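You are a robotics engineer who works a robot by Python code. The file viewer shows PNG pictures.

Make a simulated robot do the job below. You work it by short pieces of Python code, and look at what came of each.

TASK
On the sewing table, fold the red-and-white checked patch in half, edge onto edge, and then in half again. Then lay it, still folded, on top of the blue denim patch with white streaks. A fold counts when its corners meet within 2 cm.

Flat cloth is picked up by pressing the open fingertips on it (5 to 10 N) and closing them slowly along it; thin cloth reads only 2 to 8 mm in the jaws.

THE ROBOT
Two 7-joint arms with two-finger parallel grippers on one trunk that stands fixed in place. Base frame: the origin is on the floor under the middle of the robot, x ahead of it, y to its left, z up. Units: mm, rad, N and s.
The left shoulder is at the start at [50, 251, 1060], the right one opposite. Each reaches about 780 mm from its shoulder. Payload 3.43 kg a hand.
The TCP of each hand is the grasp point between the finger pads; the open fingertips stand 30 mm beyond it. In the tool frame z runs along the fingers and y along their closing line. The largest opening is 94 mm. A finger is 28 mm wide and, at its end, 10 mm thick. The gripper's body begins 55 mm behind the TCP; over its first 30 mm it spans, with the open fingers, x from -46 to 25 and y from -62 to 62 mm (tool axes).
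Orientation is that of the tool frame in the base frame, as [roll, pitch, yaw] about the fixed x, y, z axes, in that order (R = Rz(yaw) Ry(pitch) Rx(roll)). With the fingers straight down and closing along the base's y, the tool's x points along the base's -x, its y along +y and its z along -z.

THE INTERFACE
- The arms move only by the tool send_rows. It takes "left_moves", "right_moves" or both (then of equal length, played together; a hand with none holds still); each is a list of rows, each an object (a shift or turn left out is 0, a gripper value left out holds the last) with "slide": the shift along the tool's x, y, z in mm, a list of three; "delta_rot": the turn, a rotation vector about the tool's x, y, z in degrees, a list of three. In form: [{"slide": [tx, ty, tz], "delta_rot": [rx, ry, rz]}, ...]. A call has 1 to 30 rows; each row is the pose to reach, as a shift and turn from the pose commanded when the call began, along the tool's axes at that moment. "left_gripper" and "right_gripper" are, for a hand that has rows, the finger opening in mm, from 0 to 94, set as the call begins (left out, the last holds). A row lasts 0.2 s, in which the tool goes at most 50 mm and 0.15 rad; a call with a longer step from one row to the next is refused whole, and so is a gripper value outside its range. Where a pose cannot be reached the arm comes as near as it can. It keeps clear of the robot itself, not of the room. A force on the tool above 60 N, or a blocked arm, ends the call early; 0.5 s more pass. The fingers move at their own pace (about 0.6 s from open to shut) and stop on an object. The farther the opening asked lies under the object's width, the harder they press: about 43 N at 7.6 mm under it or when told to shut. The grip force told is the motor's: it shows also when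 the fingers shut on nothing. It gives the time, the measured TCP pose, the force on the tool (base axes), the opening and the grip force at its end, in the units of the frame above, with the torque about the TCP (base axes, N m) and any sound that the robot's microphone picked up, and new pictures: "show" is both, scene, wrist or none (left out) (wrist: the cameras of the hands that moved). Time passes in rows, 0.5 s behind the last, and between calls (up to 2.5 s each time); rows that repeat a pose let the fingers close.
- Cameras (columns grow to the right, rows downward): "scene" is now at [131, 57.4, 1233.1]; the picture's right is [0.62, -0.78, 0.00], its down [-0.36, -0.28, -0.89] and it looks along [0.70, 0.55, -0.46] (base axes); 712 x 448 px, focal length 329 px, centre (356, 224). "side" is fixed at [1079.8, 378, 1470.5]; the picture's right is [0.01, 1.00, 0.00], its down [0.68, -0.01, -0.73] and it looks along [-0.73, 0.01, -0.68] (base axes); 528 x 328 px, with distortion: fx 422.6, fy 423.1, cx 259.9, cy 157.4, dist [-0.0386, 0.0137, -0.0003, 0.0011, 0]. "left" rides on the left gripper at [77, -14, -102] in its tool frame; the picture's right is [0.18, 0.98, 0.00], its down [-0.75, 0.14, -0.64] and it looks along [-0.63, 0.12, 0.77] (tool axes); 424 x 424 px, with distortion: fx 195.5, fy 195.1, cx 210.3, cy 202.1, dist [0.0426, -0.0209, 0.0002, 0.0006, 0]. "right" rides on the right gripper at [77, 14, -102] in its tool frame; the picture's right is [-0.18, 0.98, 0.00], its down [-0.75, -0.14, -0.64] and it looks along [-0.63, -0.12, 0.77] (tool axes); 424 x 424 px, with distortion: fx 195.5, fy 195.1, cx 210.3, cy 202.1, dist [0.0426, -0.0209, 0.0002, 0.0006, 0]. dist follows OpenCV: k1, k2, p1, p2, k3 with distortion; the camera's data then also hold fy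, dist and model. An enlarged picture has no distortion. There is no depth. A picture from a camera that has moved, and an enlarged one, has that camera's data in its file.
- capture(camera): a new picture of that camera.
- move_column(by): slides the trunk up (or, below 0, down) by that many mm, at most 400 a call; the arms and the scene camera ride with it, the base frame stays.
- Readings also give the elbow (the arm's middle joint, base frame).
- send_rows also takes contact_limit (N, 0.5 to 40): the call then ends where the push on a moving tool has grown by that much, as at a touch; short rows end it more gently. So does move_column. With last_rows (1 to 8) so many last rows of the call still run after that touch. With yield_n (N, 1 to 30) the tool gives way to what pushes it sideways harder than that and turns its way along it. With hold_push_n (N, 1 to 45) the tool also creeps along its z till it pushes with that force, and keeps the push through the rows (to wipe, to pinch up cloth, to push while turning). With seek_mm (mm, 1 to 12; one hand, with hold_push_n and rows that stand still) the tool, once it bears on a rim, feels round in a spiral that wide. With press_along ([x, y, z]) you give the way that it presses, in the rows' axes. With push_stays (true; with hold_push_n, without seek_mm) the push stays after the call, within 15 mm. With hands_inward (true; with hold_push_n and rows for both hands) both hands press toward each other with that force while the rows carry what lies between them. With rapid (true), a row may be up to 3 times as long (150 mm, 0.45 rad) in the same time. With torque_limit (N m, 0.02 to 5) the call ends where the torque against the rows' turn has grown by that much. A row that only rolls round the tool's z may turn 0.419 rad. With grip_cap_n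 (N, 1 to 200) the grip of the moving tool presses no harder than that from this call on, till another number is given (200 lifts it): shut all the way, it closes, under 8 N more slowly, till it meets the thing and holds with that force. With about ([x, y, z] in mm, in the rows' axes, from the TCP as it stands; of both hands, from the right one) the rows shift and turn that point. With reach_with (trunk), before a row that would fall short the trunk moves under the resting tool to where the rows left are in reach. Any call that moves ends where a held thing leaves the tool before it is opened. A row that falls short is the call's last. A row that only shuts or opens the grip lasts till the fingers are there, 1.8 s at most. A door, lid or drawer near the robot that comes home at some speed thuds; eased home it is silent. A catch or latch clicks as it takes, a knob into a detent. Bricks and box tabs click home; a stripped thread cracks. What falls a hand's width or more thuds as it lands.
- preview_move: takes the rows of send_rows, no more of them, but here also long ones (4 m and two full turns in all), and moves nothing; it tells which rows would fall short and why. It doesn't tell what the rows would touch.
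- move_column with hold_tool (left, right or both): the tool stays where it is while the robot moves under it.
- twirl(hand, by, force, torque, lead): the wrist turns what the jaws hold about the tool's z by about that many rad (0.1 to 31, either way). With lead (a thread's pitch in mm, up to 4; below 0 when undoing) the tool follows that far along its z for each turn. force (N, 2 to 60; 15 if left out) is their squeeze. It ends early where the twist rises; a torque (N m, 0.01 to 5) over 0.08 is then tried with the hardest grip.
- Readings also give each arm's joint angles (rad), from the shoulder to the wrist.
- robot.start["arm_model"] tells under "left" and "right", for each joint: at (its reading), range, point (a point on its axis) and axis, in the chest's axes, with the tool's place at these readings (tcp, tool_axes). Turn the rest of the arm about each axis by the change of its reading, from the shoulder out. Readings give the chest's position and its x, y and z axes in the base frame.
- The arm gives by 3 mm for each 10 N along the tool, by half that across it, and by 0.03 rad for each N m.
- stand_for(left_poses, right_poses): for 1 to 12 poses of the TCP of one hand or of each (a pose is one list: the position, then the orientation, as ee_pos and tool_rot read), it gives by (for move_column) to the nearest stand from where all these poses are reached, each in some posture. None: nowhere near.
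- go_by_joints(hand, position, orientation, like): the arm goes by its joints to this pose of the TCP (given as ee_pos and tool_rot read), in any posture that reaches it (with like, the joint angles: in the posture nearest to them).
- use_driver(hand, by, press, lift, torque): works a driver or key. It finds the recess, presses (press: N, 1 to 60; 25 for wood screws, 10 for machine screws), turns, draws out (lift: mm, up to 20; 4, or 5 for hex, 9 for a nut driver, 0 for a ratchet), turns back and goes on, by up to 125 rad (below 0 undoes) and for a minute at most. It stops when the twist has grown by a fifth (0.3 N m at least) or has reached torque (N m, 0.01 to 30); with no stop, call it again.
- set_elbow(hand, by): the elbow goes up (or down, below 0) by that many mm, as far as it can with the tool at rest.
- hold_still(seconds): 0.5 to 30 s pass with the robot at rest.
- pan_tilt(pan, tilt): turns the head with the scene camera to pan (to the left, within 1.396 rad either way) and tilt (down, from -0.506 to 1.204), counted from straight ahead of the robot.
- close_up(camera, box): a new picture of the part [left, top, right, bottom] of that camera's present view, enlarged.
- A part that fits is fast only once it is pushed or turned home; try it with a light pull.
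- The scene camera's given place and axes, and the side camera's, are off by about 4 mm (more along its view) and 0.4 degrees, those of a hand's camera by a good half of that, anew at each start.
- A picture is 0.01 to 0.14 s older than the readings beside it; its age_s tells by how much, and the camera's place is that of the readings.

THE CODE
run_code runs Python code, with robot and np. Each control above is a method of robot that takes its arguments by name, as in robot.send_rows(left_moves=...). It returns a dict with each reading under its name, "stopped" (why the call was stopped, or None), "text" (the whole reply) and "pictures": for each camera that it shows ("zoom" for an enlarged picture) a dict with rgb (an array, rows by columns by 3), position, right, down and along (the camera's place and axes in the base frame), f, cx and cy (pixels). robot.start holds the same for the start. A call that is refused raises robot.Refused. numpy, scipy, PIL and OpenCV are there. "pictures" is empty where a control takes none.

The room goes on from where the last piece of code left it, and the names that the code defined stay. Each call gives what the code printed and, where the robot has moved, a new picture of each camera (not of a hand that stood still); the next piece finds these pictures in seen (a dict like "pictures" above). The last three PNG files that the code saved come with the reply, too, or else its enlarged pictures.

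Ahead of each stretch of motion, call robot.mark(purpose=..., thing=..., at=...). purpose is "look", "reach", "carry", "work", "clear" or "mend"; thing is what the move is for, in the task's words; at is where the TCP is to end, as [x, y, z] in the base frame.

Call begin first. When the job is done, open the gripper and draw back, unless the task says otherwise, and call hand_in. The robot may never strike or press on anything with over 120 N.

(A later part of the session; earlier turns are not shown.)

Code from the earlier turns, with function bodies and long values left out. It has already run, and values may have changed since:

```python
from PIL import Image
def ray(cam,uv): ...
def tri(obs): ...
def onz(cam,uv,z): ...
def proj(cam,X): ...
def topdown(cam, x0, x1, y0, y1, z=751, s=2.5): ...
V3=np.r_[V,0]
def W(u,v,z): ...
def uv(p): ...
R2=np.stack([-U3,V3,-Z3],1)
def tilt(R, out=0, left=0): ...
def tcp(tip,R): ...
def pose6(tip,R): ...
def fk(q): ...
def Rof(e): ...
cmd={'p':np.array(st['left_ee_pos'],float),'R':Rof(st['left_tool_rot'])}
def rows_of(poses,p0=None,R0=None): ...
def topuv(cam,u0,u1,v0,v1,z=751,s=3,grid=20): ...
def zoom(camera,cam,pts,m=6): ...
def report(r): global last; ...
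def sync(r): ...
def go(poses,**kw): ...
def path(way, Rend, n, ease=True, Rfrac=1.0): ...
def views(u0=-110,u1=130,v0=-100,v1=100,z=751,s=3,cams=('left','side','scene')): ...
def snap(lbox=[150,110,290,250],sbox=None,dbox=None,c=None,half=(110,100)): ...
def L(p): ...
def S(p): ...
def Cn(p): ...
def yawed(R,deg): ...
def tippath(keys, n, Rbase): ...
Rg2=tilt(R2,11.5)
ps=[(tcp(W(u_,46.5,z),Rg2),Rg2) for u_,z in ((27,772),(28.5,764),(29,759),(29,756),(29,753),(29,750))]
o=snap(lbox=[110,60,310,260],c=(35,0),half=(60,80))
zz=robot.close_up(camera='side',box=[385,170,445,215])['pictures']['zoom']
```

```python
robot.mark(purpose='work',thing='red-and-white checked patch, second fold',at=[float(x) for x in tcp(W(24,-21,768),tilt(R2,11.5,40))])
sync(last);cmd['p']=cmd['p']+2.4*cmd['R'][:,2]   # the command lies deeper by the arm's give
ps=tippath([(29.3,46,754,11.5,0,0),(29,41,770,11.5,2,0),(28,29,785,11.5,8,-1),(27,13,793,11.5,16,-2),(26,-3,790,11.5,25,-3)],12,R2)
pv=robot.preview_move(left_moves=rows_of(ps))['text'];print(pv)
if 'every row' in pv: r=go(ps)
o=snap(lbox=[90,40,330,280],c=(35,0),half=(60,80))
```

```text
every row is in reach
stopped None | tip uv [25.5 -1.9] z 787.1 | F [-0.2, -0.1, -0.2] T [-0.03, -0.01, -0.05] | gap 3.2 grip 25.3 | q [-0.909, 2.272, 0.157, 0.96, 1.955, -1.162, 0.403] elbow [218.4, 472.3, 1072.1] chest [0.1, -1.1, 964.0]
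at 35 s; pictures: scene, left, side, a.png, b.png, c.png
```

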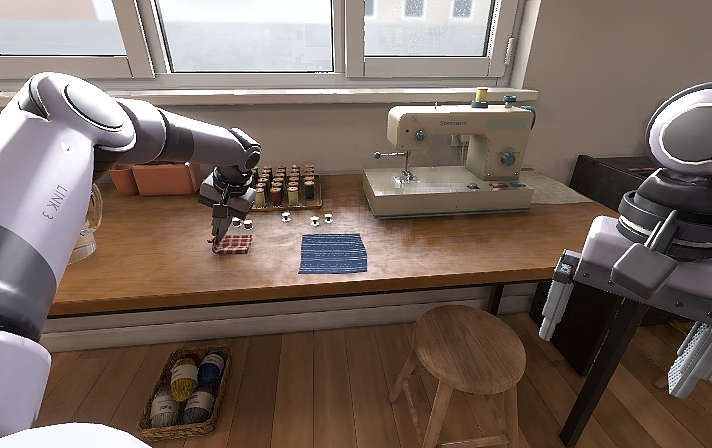

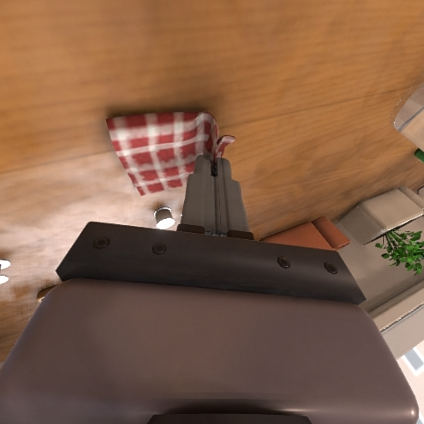

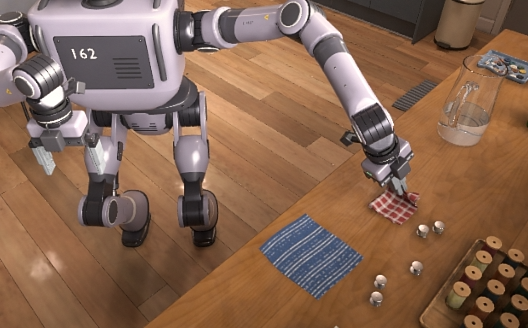

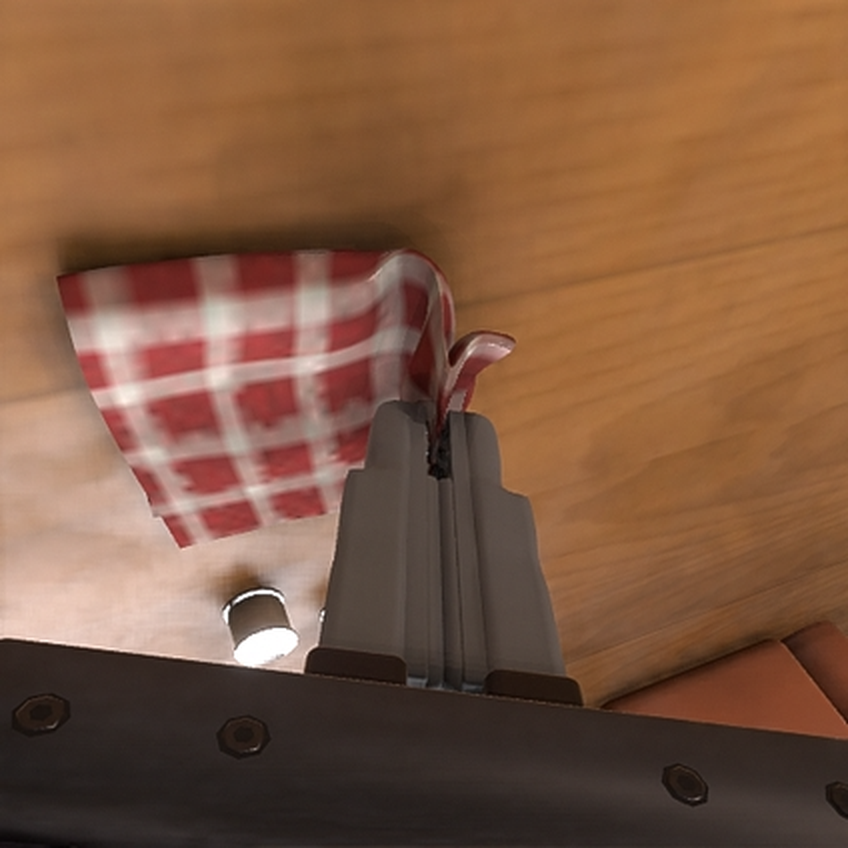

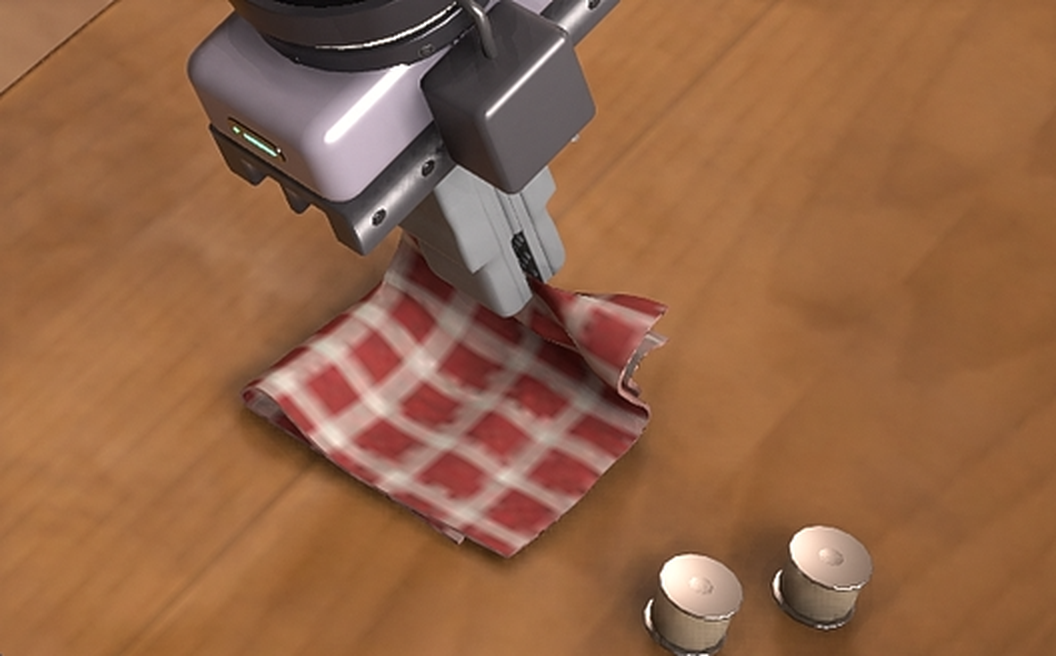

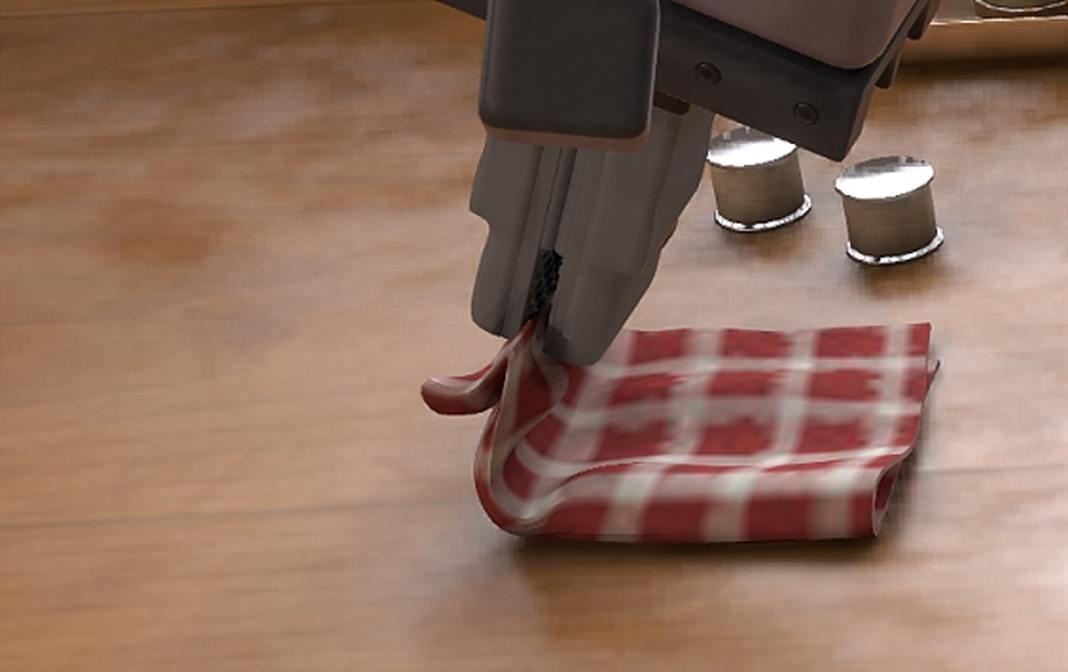

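```python
zs=views(u0=-30,u1=110,v0=-90,v1=60,z=752,s=4)
cl,cs_,cc_=o['left'],o['side'],o['scene']
for n,ob in {'B':[S((510,558)),Cn((931,323)),L((181,548))],'C':[S((459,544)),Cn((941,361)),L((153,516))],'creaseR':[S((243,397)),Cn((876,505))],'creaseL':[L((516,343)),Cn((421,391))],'apex':[L((436,440)),Cn((535,320))],'bend':[L((425,256)),Cn((487,510))]}.items():
    X,e=tri(ob);print(n,uv(X),X[2].round(1),e)
zz=robot.close_up(camera='side',box=[385,175,435,215])['pictures']['zoom']
Image.fromarray(zz['rgb']).resize((1056,656),Image.LANCZOS).save('b.png')
zz=robot.close_up(camera='left',box=[180,105,255,180])['pictures']['zoom']
Image.fromarray(zz['rgb']).resize((848,848),Image.LANCZOS).save('c.png')
```

```text
B [ 77.  -55.4] 753.2 [0.6, 1.4, 1.4]
C [ 64.7 -60.3] 750.9 [0.4, 1.4, 1.4]
creaseR [ -3.6 -66.2] 755.7 [1.5, 1.5]
creaseL [ 8. 21.] 775.9 [1.4, 1.4]
apex [26.3  3.5] 781.5 [2.2, 2.2]
bend [-1.7  7.8] 755.1 [2.4, 2.4]
at 35 s; pictures: a.png, b.png, c.png
```

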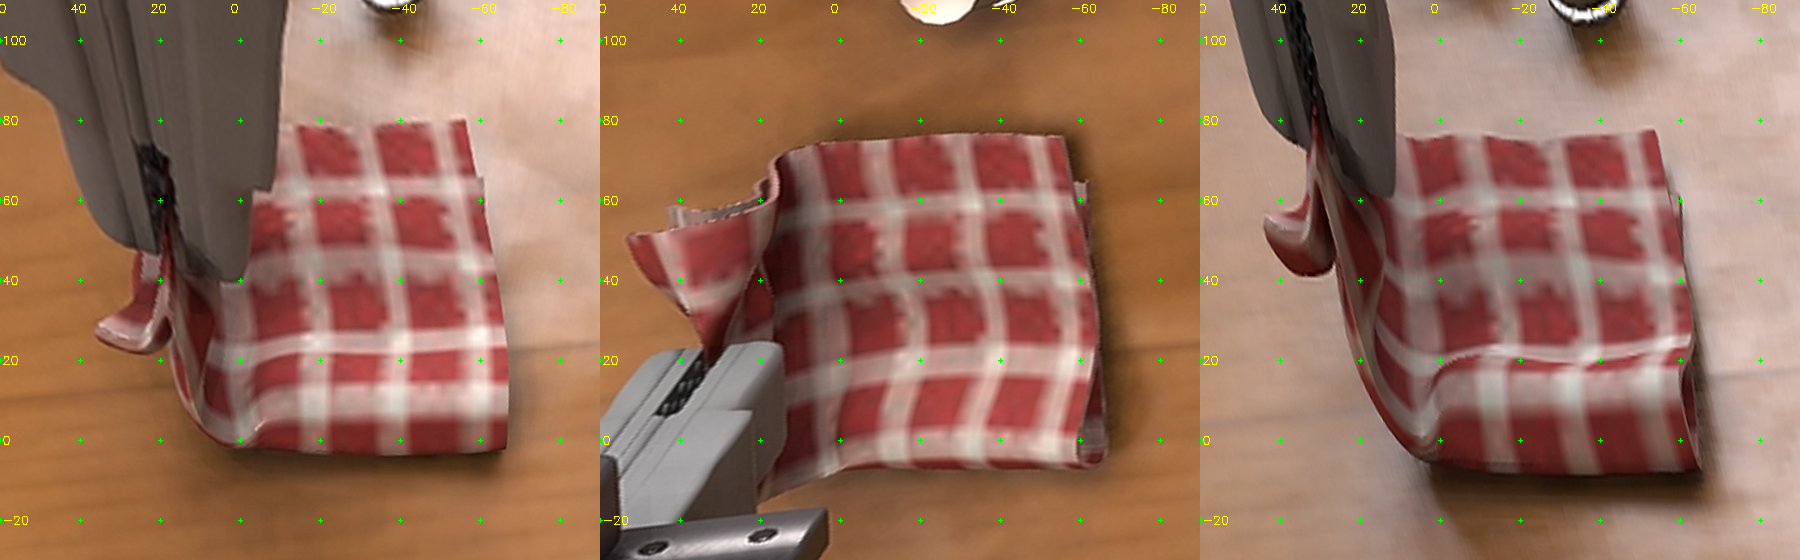

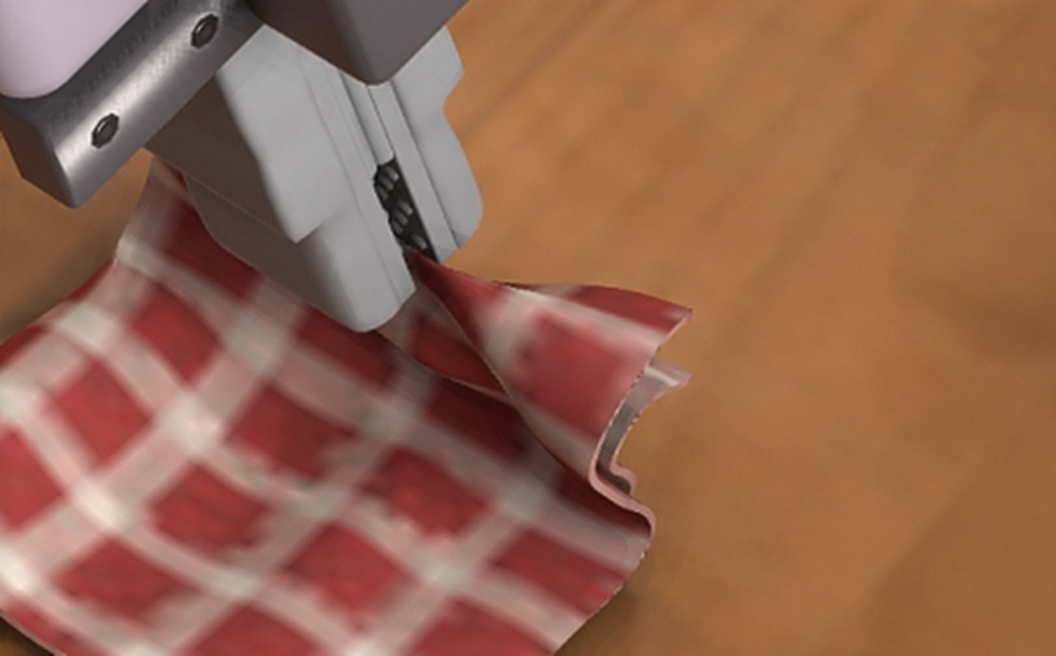

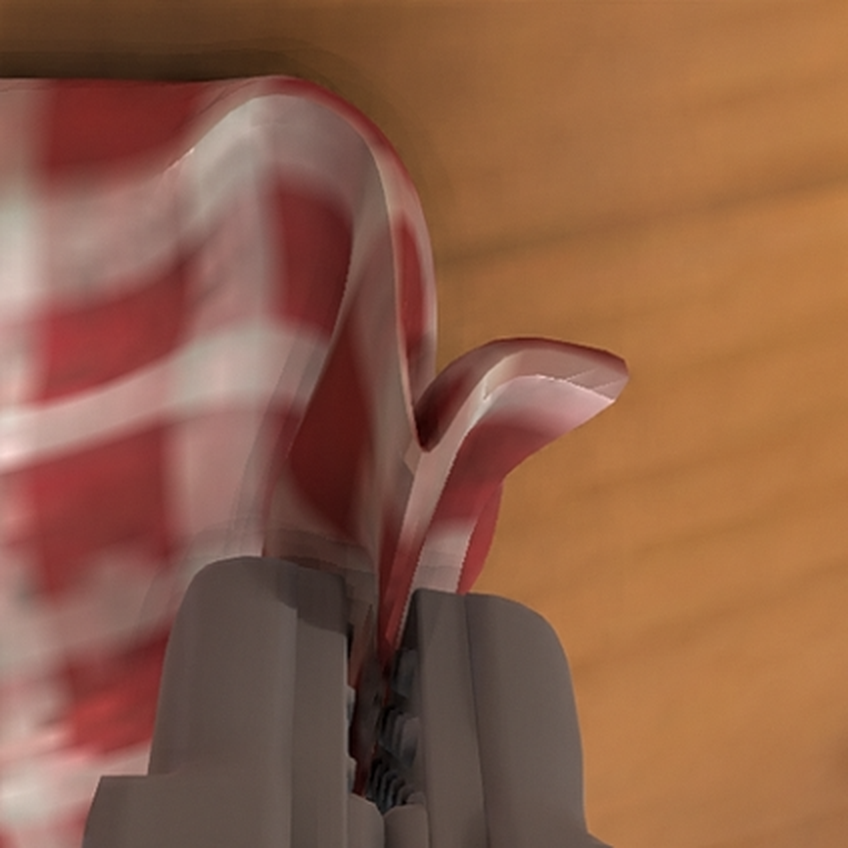

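```python
sync(last)
ps=tippath([(25.5,-2,787,11.5,25,-3),(26,-18,782,11.5,34,-1.5),(26.5,-30,772,11.5,41,0)],7,R2)
pv=robot.preview_move(left_moves=rows_of(ps))['text'];print(pv)
if 'every row' in pv: r=go(ps)
o=snap(lbox=[110,60,310,260],c=(35,-25),half=(50,55))
```

```text
every row is in reach
stopped None | tip uv [ 27.  -30.6] z 771.5 | F [0.0, -0.2, 0.4] T [-0.02, -0.03, 0.01] | gap 3.2 grip 25.6 | q [-1.168, 2.471, 0.183, 0.831, 1.894, -1.274, 0.559] elbow [275.3, 433.8, 1041.7] chest [0.2, -0.1, 967.5]
at 36 s; pictures: scene, left, side, a.png, b.png, c.png
```

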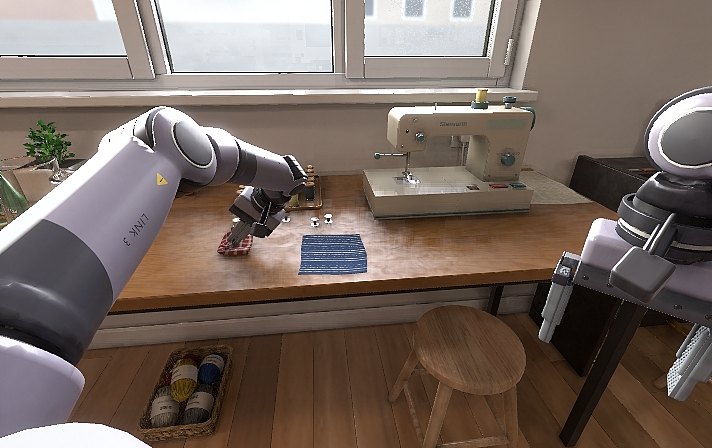

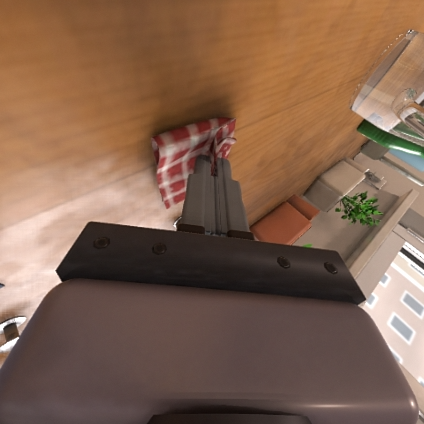

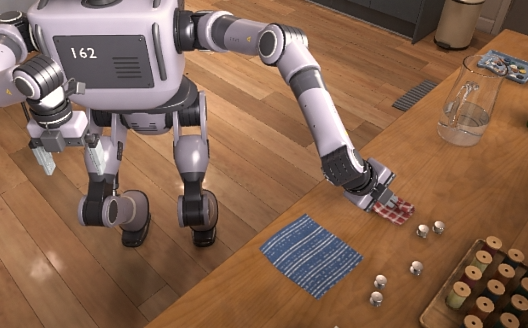

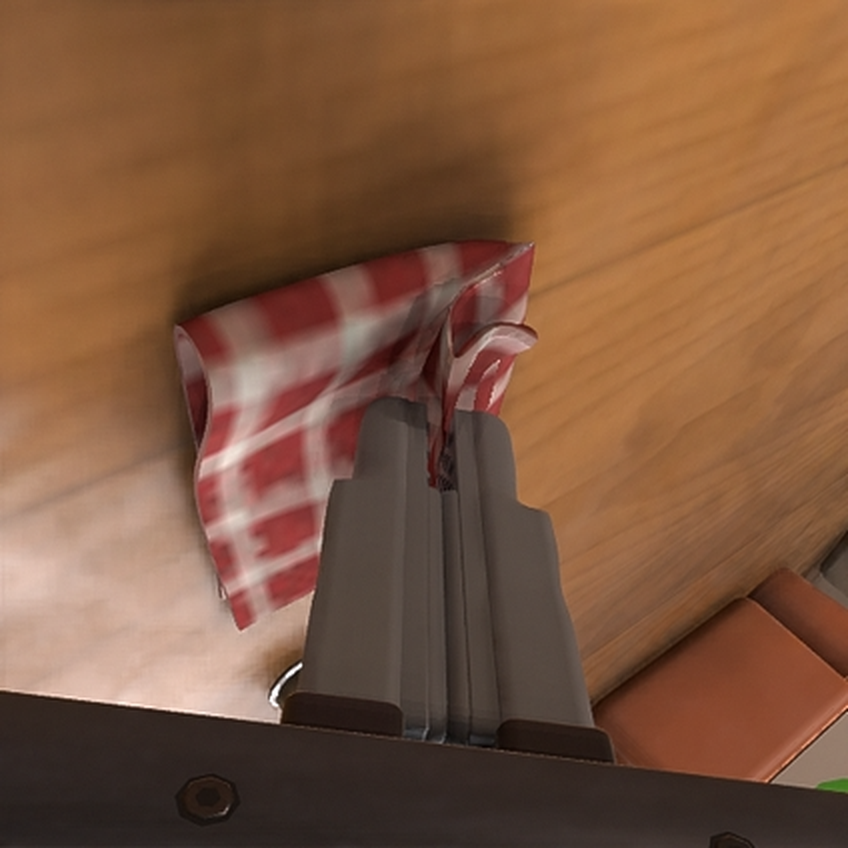

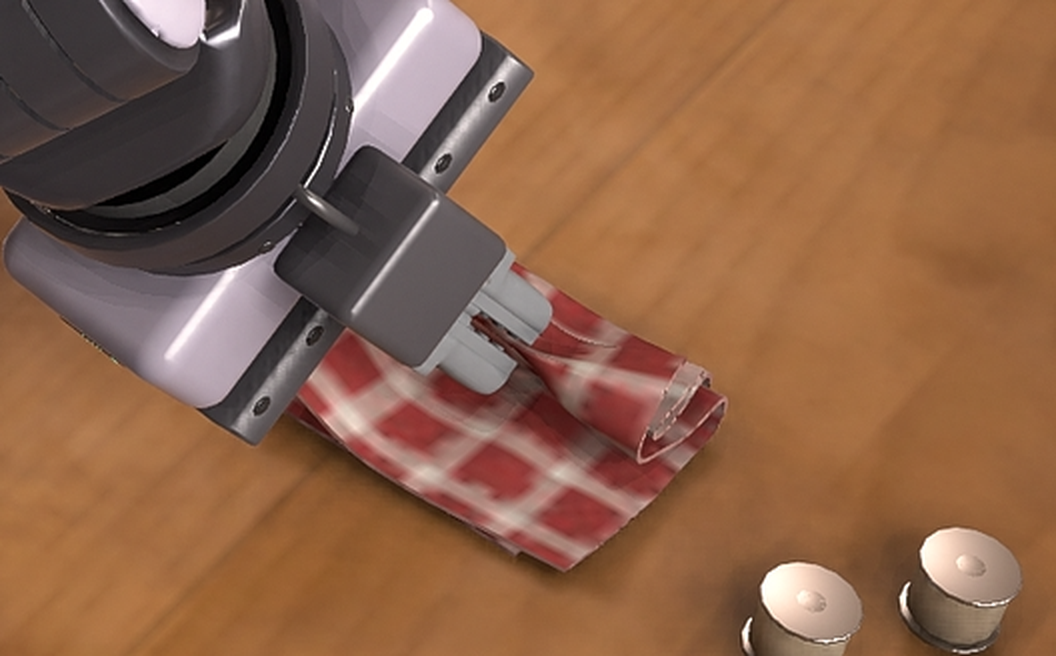

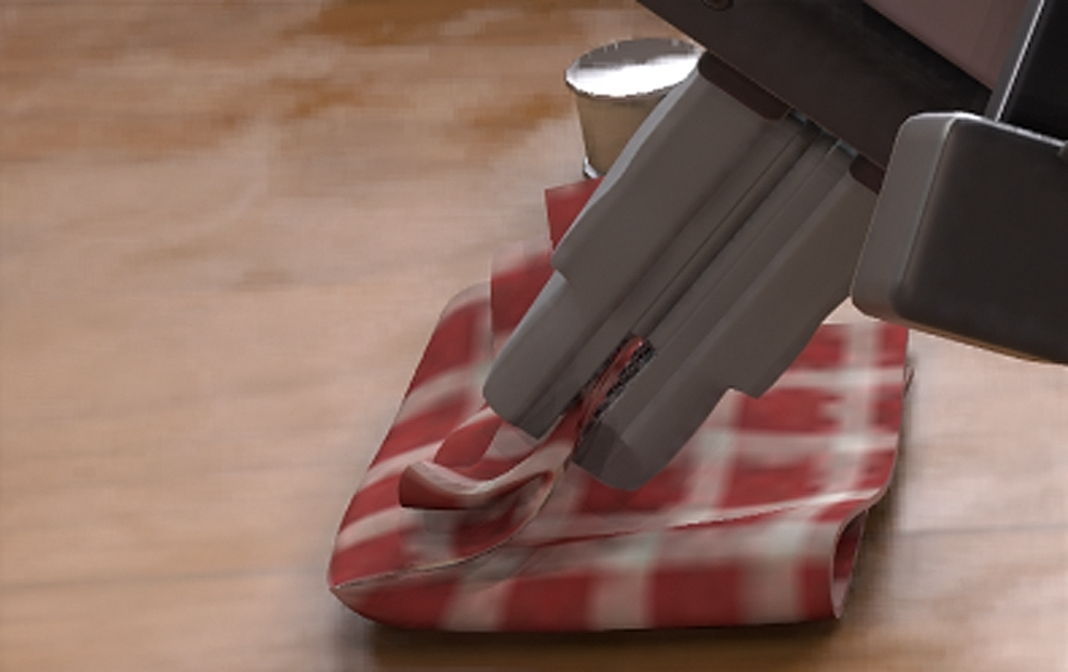

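```python
zs=views(u0=-30,u1=110,v0=-110,v1=40,z=752,s=4)
cl,cs_,cc_=o['left'],o['side'],o['scene']
for n,ob in {'B':[S((566,573)),Cn((908,325)),L((241,630))],'C':[S((514,556)),Cn((915,366)),L((221,598))],'creaseR':[L((175,328)),Cn((838,590))],'creaseL':[L((537,338)),Cn((402,490))],'apex':[L((456,356)),Cn((552,476))],'bend':[L((534,243)),Cn((328,587))],'farbend':[S((726,405)),Cn((452,297))],'A':[S((712,372)),Cn((545,190))],'D':[S((686,358)),Cn((492,256))]}.items():
    X,e=tri(ob);print(n,uv(X),X[2].round(1),e)
zz=robot.close_up(camera='side',box=[380,190,425,228])['pictures']['zoom']
Image.fromarray(zz['rgb']).resize((1056,656),Image.LANCZOS).save('b.png')
zz=robot.close_up(camera='left',box=[175,105,250,180])['pictures']['zoom']
Image.fromarray(zz['rgb']).resize((848,848),Image.LANCZOS).save('c.png')
```

```text
B [ 76.5 -58.3] 753.1 [0.8, 2.0, 2.0]
C [ 65.9 -61.7] 751.4 [0.7, 1.6, 1.4]
creaseR [ -0.  -67.9] 752.5 [1.3, 1.3]
creaseL [10.1 -5.9] 765.4 [1.7, 1.7]
apex [  5.9 -28.5] 768.6 [0.5, 0.5]
bend [0.9 2.5] 753.8 [0.0, 0.0]
farbend [72.1  6.2] 757.8 [2.6, 2.6]
A [71.7 -9. ] 777.3 [0.3, 0.3]
D [63.2 -3.3] 770.7 [0.8, 0.8]
at 36 s; pictures: a.png, b.png, c.png
```

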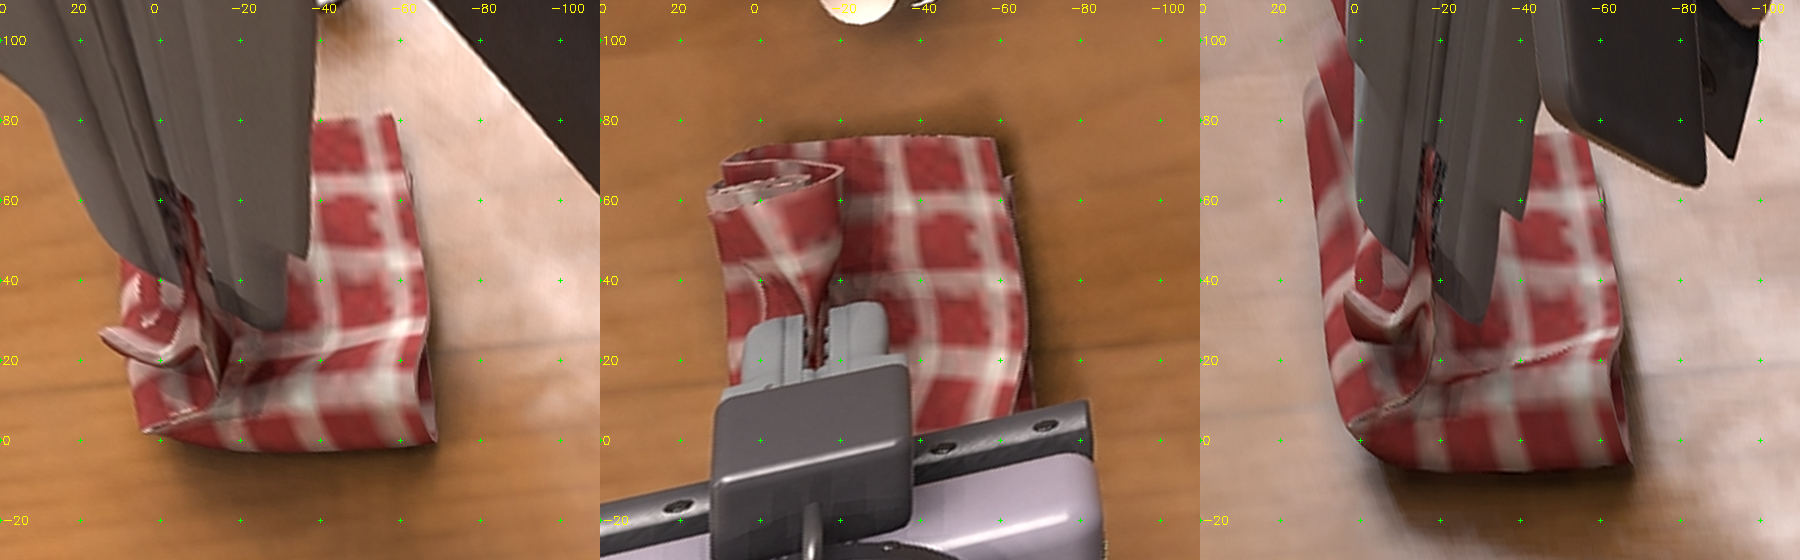

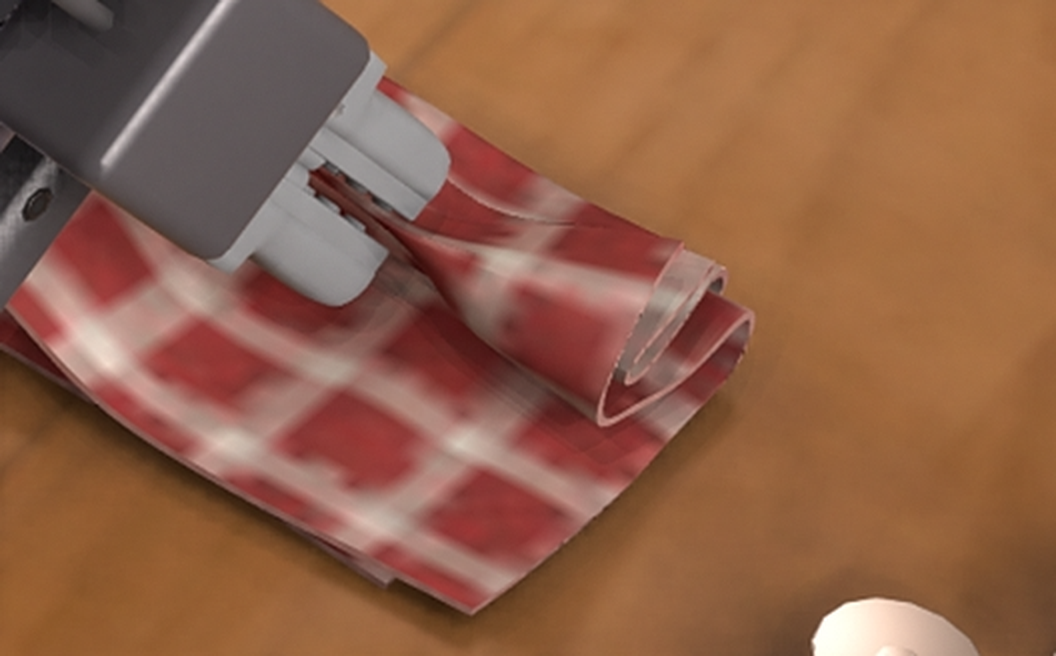

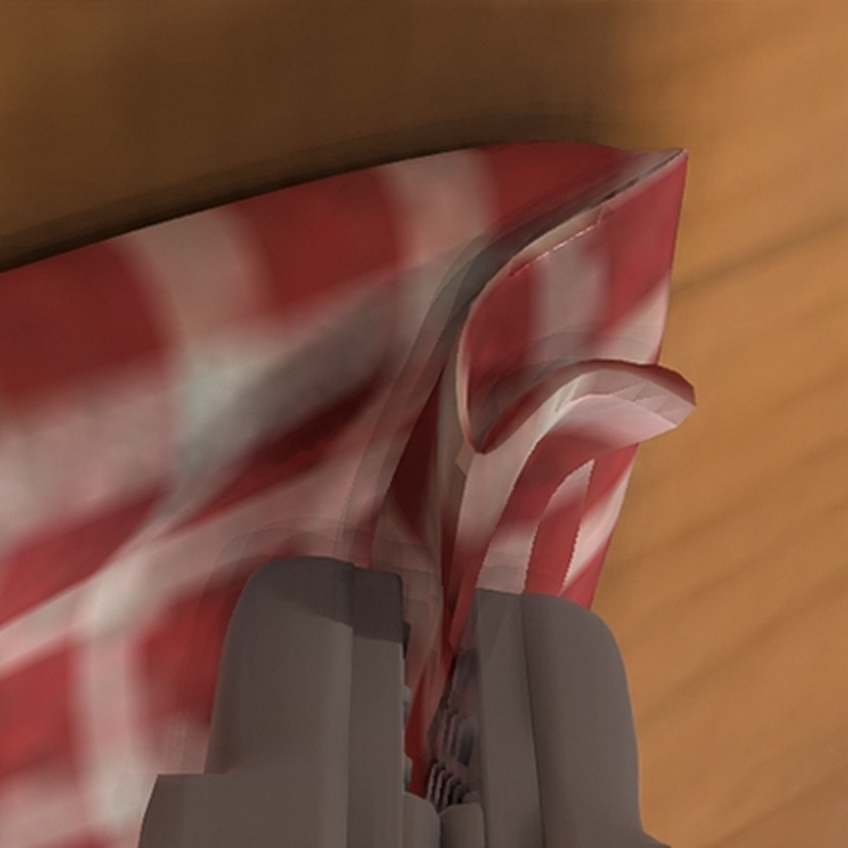

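```python
sync(last)
keys=[(27,-30.6,771.5,11.5,41,0),(29,-37,770.5,11.5,26,0),(33,-44,767,11.5,10,0),(37,-56,763.5,11.5,2,0),(38,-69,764.5,11.5,0,0),(38,-77,773,11.5,0,0),(34,-74,797,11.5,0,0)]
ps=tippath(keys,17,R2)
for p,R in ps: t=p+30*R[:,2];print(uv(t),t[2].round(1),np.degrees(np.arcsin(R[:,2]@V3)).round(1))
pv=robot.preview_move(left_moves=rows_of(ps))['text'];print(pv)
if 'every row' in pv:
    r=go(ps,left_gripper=18)
    o=snap(lbox=[170,60,370,260],c=(35,-30),half=(50,55))
```

```text
[ 27.8 -33.7] 771.2 33.2
[ 28.8 -36.7] 770.6 26.3
[ 30.2 -39.3] 769.5 19.5
[ 31.8 -42. ] 768.0 13.3
[ 33.5 -45. ] 766.5 8.4
[ 35.1 -48.8] 765.2 5.1
[ 36.4 -53.1] 764.0 2.9
[ 37.3 -58. ] 763.2 1.5
[ 37.8 -63.1] 763.0 0.5
[ 38.  -68.1] 764.1 0.1
[ 38.1 -72.6] 767.0 -0.1
[ 38.1 -76.1] 771.2 -0.0
[ 37.8 -78. ] 776.0 0.0
[ 37.1 -78.3] 781.1 0.1
[ 36.2 -77.5] 786.3 0.1
[ 35.1 -76. ] 791.6 0.0
[ 34. -74.] 797.0 0.0
every row is in reach
stopped None | tip uv [ 33.  -73.5] z 796.6 | F [-0.4, -1.1, 0.2] T [0.05, 0.02, -0.03] | gap 18.1 grip 0.1 | q [-0.972, 2.173, 0.459, 0.829, 2.155, -1.199, 0.323] elbow [201.9, 490.1, 1052.5] chest [0.3, -0.1, 967.5]
at 40 s; pictures: scene, left, side, a.png, b.png, c.png
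```

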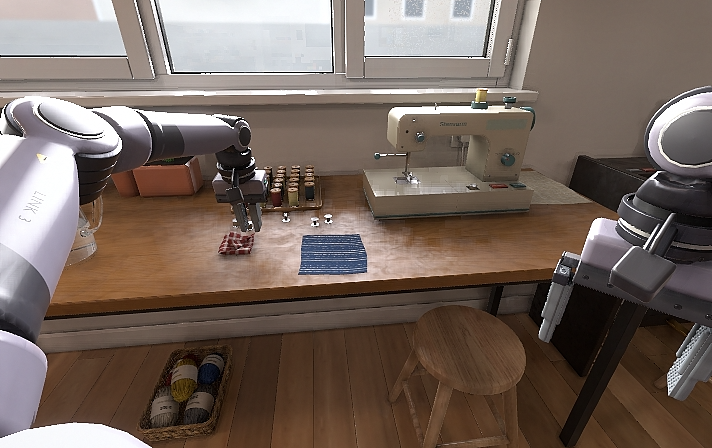

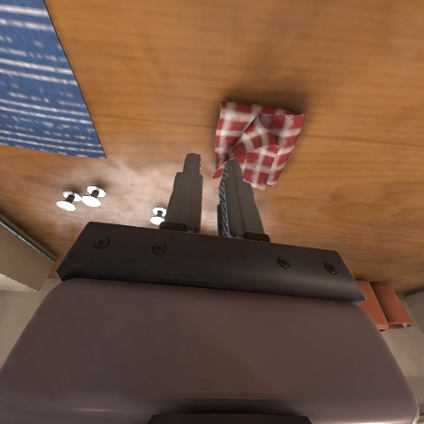

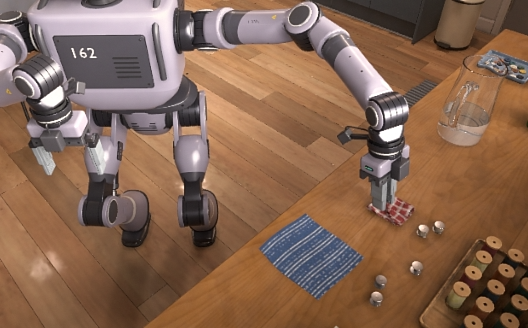

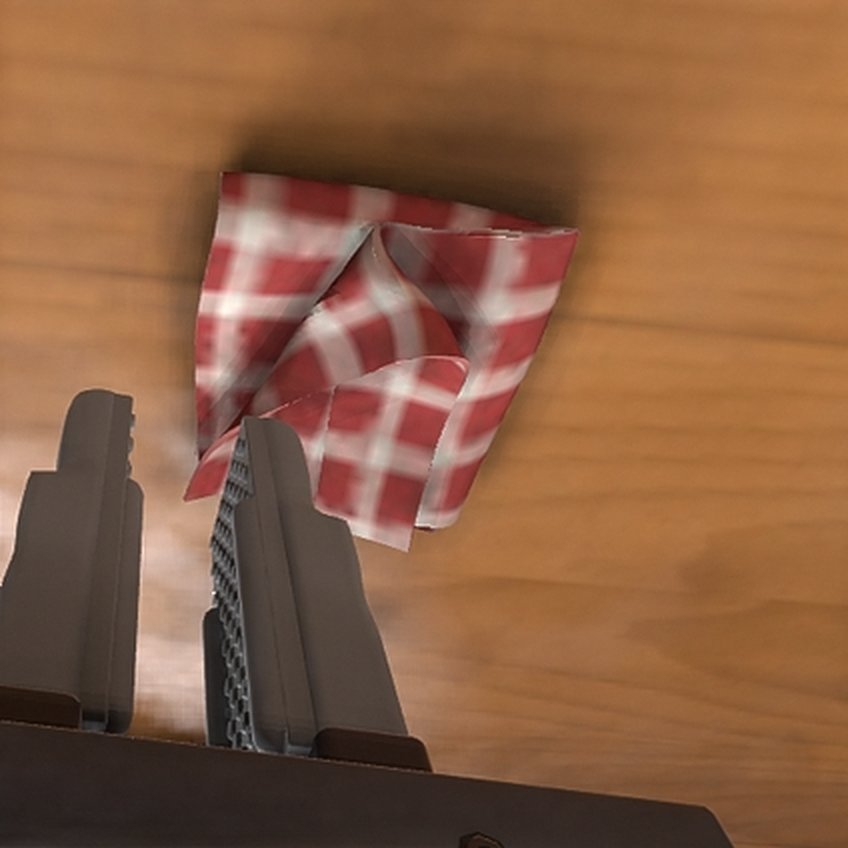

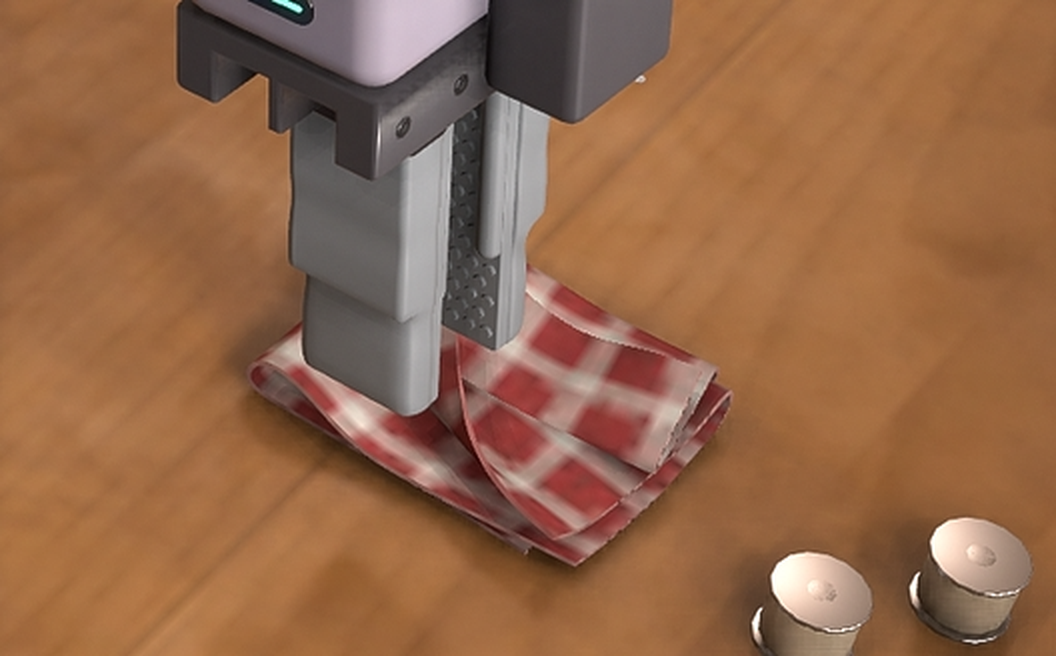

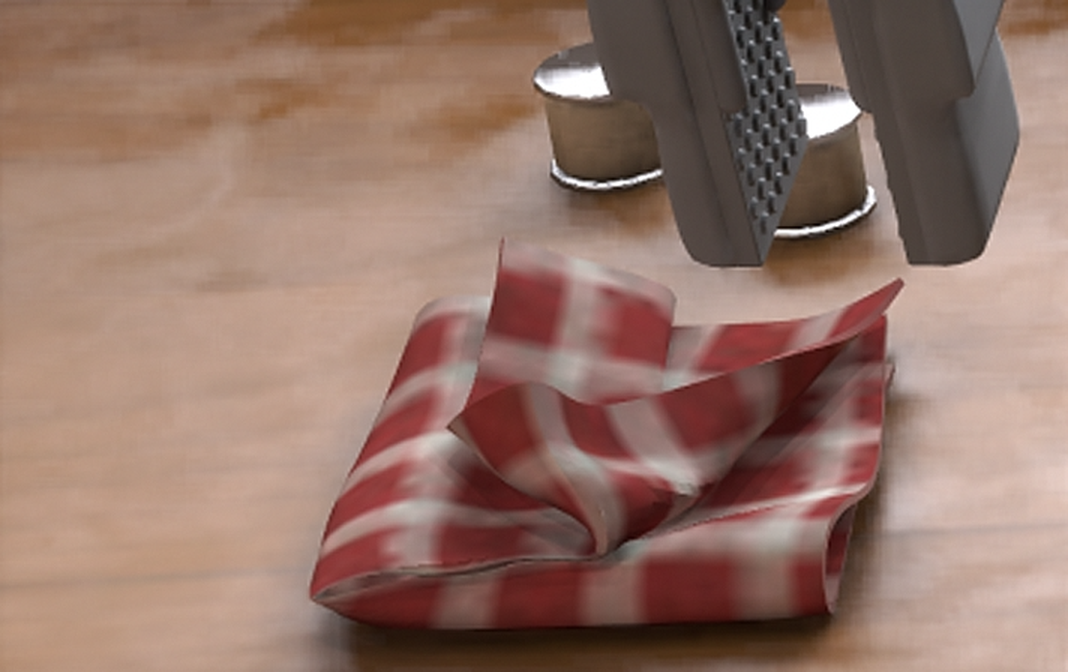

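```python
cl,cs_,cc_=o['left'],o['side'],o['scene']
for n,ob in {'B':[S((578,567)),Cn((886,316))],'C':[S((526,555)),Cn((893,363))],'A':[S((557,539)),Cn((901,280)),L((184,500))],'D':[S((717,369)),Cn((503,238)),L((409,550))],'creaseR':[L((221,172)),Cn((830,600)),S((250,378))],'kink':[L((378,226)),Cn((603,553))],'bend':[L((578,231)),Cn((311,599))],'farbend':[S((732,395)),Cn((425,303)),L((455,526))],'tipL':[L((467,363)),Cn((448,427))],'creaseEnd':[L((418,358)),Cn((530,383))],'Zfront':[S((655,471)),Cn((675,300))]}.items():
    X,e=tri(ob);print(n,uv(X),X[2].round(1),e)
zz=robot.close_up(camera='left',box=[205,92,310,197])['pictures']['zoom'];zl=zz
Image.fromarray(zz['rgb']).resize((1060,1060),Image.LANCZOS).save('a.png')
zz=robot.close_up(camera='side',box=[365,190,420,230])['pictures']['zoom']
Image.fromarray(zz['rgb']).resize((1056,656),Image.LANCZOS).save('b.png')
zz=robot.close_up(camera='scene',box=[213,227,260,258])['pictures']['zoom']
Image.fromarray(zz['rgb']).resize((1068,672),Image.LANCZOS).save('c.png')
```

```text
B [ 77.1 -58.7] 752.4 [0.5, 0.5]
C [ 67.  -62.1] 749.9 [0.8, 0.8]
A [ 73.1 -64.7] 762.4 [0.1, 2.1, 2.1]
D [70.5 -8.4] 771.4 [1.4, 1.9, 2.7]
creaseR [ -1.3 -72.3] 753.5 [2.4, 2.1, 0.7]
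kink [  2.1 -41.7] 758.0 [2.0, 2.0]
bend [-1.5 -2.4] 752.7 [2.1, 2.1]
farbend [72.1  4.7] 758.1 [2.2, 2.6, 1.4]
tipL [ 22. -16.] 766.0 [2.3, 2.3]
creaseEnd [ 16.  -30.8] 776.6 [2.1, 2.1]
Zfront [ 73.8 -28.8] 757.6 [0.1, 0.1]
at 40 s; pictures: a.png, b.png, c.png
```

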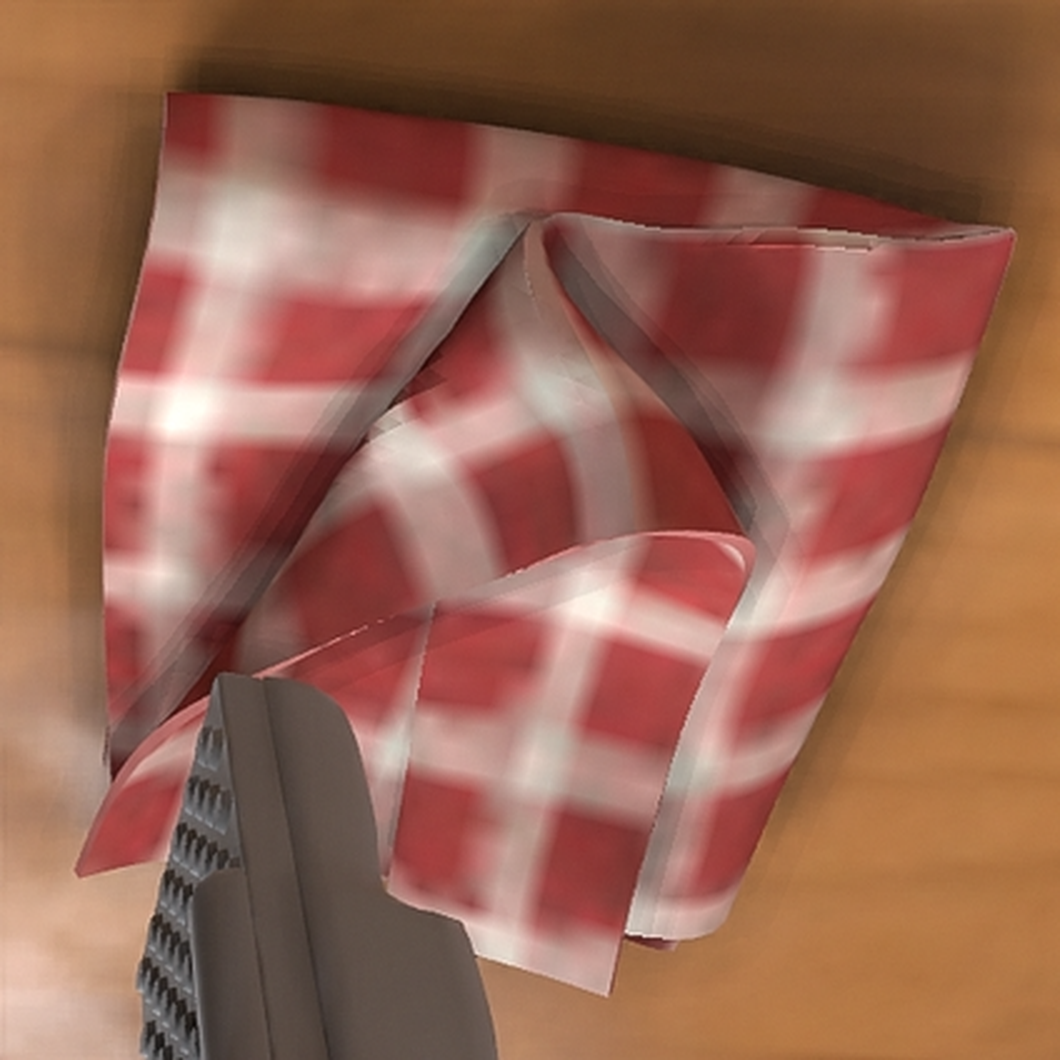

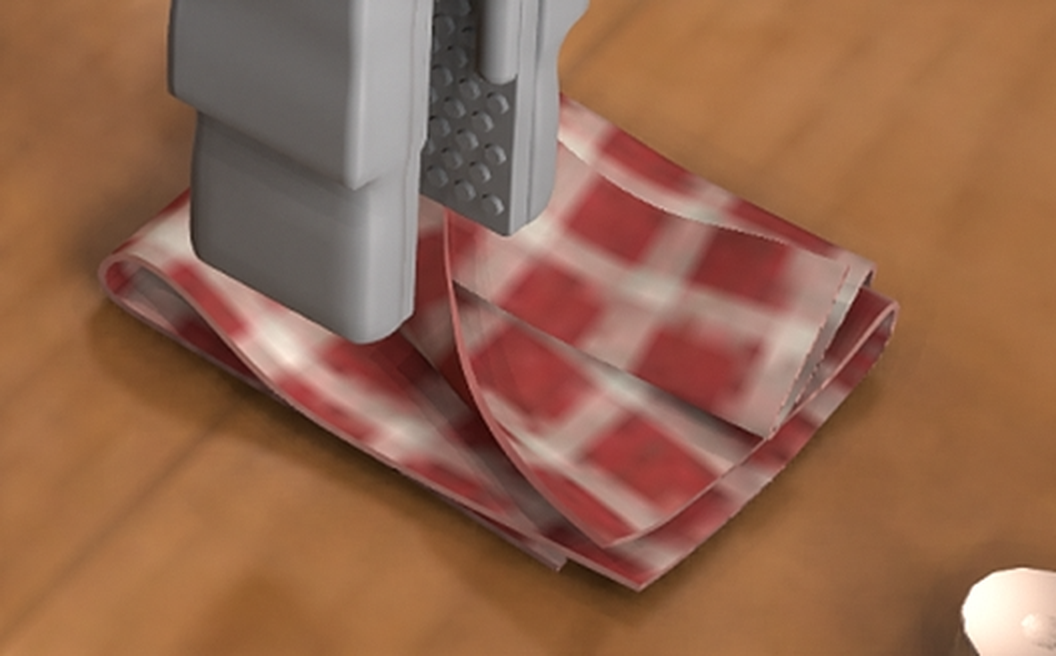

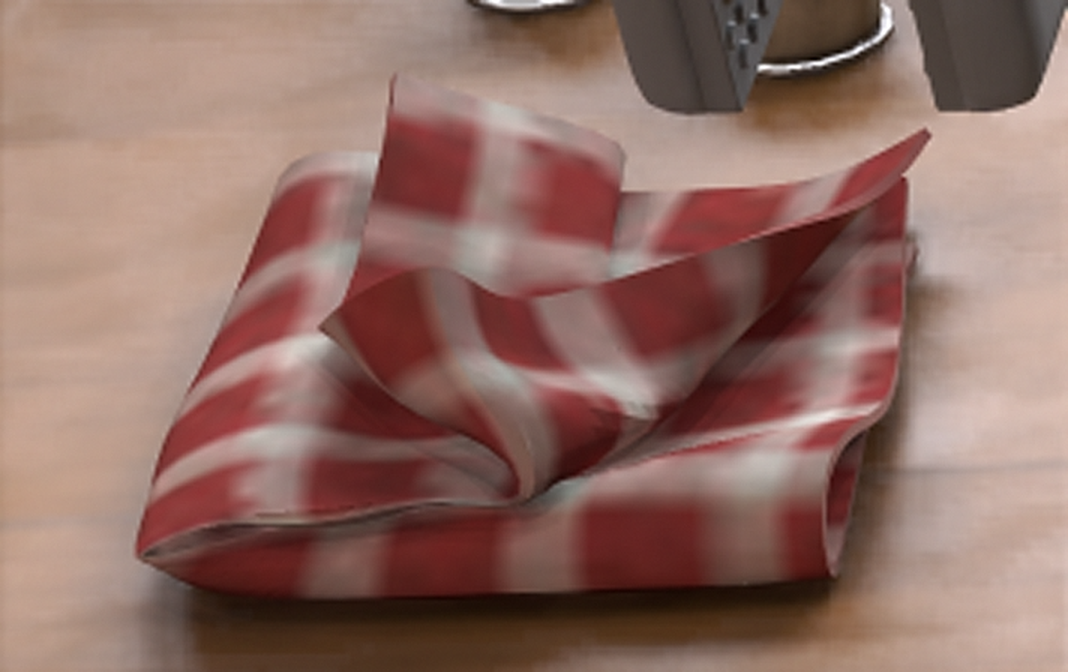

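```python
zS=robot.close_up(camera='side',box=[365,190,420,230])['pictures']['zoom']
zC=robot.close_up(camera='scene',box=[213,227,260,258])['pictures']['zoom']
zL=zl
def curve(cam,pts,k,n=60):
    p=np.array(pts,float)/k;d=np.r_[0,np.cumsum(np.linalg.norm(np.diff(p,axis=0),axis=1))]
    t=np.linspace(0,d[-1],n);return [(cam,(np.interp(x,d,p[:,0]),np.interp(x,d,p[:,1]))) for x in t]
def match(c1,c2,step=8):
    for a_ in c1[::step]+[c1[-1]]:
        best=min((tri([a_,b_]) for b_ in c2),key=lambda r:np.linalg.norm(np.cross(r[0]-ray(*a_)[0],ray(*a_)[1])))
        print(uv(best[0]),best[0][2].round(1),best[1])
print('L1 edge')
match(curve(zS,[(560,140),(630,187),(700,218),(790,243),(872,264)],2),curve(zC,[(320,325),(343,300),(365,235),(380,160),(393,75)],1.5,120))
print('L2 rim')
match(curve(zS,[(447,215),(455,320),(485,410),(540,490),(607,547)],2),curve(zC,[(440,267),(520,297),(600,280),(770,237),(870,205),(930,133)],1.5,120))
for n,ob in {'cross hem':[(zS,(668/2,288/2)),(zC,(490/1.5,258/1.5))],'cross hem far':[(zS,(795/2,345/2)),(zC,(503/1.5,125/1.5))]}.items():
    X,e=tri(ob);print(n,uv(X),X[2].round(1),e)
for n,ob in {'loop1':[(zL,(815/2.5,425/2.5)),(zC,(285/1.5,440/1.5))],'loop2':[(zL,(760/2.5,620/2.5)),(zC,(305/1.5,345/1.5))],'loop3':[(zL,(690/2.5,780/2.5)),(zC,(335/1.5,245/1.5))],'D':[(zL,(610/2.5,995/2.5)),(zC,(393/1.5,75/1.5))],'tipL':[(zL,(755/2.5,545/2.5)),(zC,(320/1.5,325/1.5))],'bottom cross':[(zL,(190/2.5,412/2.5)),(zC,(855/1.5,420/1.5))]}.items():
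    X,e=tri(ob);print(n,uv(X),X[2].round(1),e)
Image.fromarray(np.hstack([topuv(z_,-15,90,-85,20,z=765,s=6,grid=10) for z_ in (zL,zS,zC)])).save('a.png')
```

```text
L1 edge
[ 27.4 -14.5] 766.2 [0.6, 0.6]
[ 32.5 -12.2] 763.4 [0.3, 0.3]
[37.6 -9.8] 760.7 [0.0, 0.0]
[44.  -9.6] 762.2 [0.0, 0.0]
[50.2 -9.2] 764.3 [0.0, 0.0]
[56.2 -8.8] 766.8 [0.0, 0.0]
[62.1 -8. ] 769.0 [0.0, 0.0]
[68.  -7.3] 771.3 [0.0, 0.0]
[69.8 -6.4] 770.8 [0.4, 0.4]
L2 rim
[ 27.  -40.4] 768.8 [0.1, 0.1]
[ 32.6 -46.4] 767.7 [0.0, 0.0]
[ 38.1 -52.6] 766.7 [0.0, 0.0]
[ 44.2 -56.7] 765.2 [0.1, 0.1]
[ 50.3 -60. ] 763.6 [0.1, 0.1]
[ 57.9 -64.4] 765.2 [0.0, 0.0]
[ 64.6 -65.9] 765.1 [0.5, 0.5]
[ 70.3 -64.1] 762.0 [0.4, 0.4]
[ 72.4 -63.4] 760.9 [0.4, 0.4]
cross hem [ 50.4 -20.5] 758.9 [0.7, 0.7]
cross hem far [ 69.  -18.4] 764.1 [0.8, 0.8]
loop1 [ 15.3 -12.1] 756.6 [1.7, 1.7]
loop2 [35.4 -7.4] 756.3 [1.6, 1.6]
loop3 [53.9 -5.6] 757.8 [2.2, 2.2]
D [77.2 -5.7] 766.2 [2.1, 2.1]
tipL [ 21.1 -16.2] 766.9 [2.2, 2.2]
bottom cross [ 28.1 -65. ] 751.0 [0.2, 0.2]
at 40 s; pictures: a.png
```

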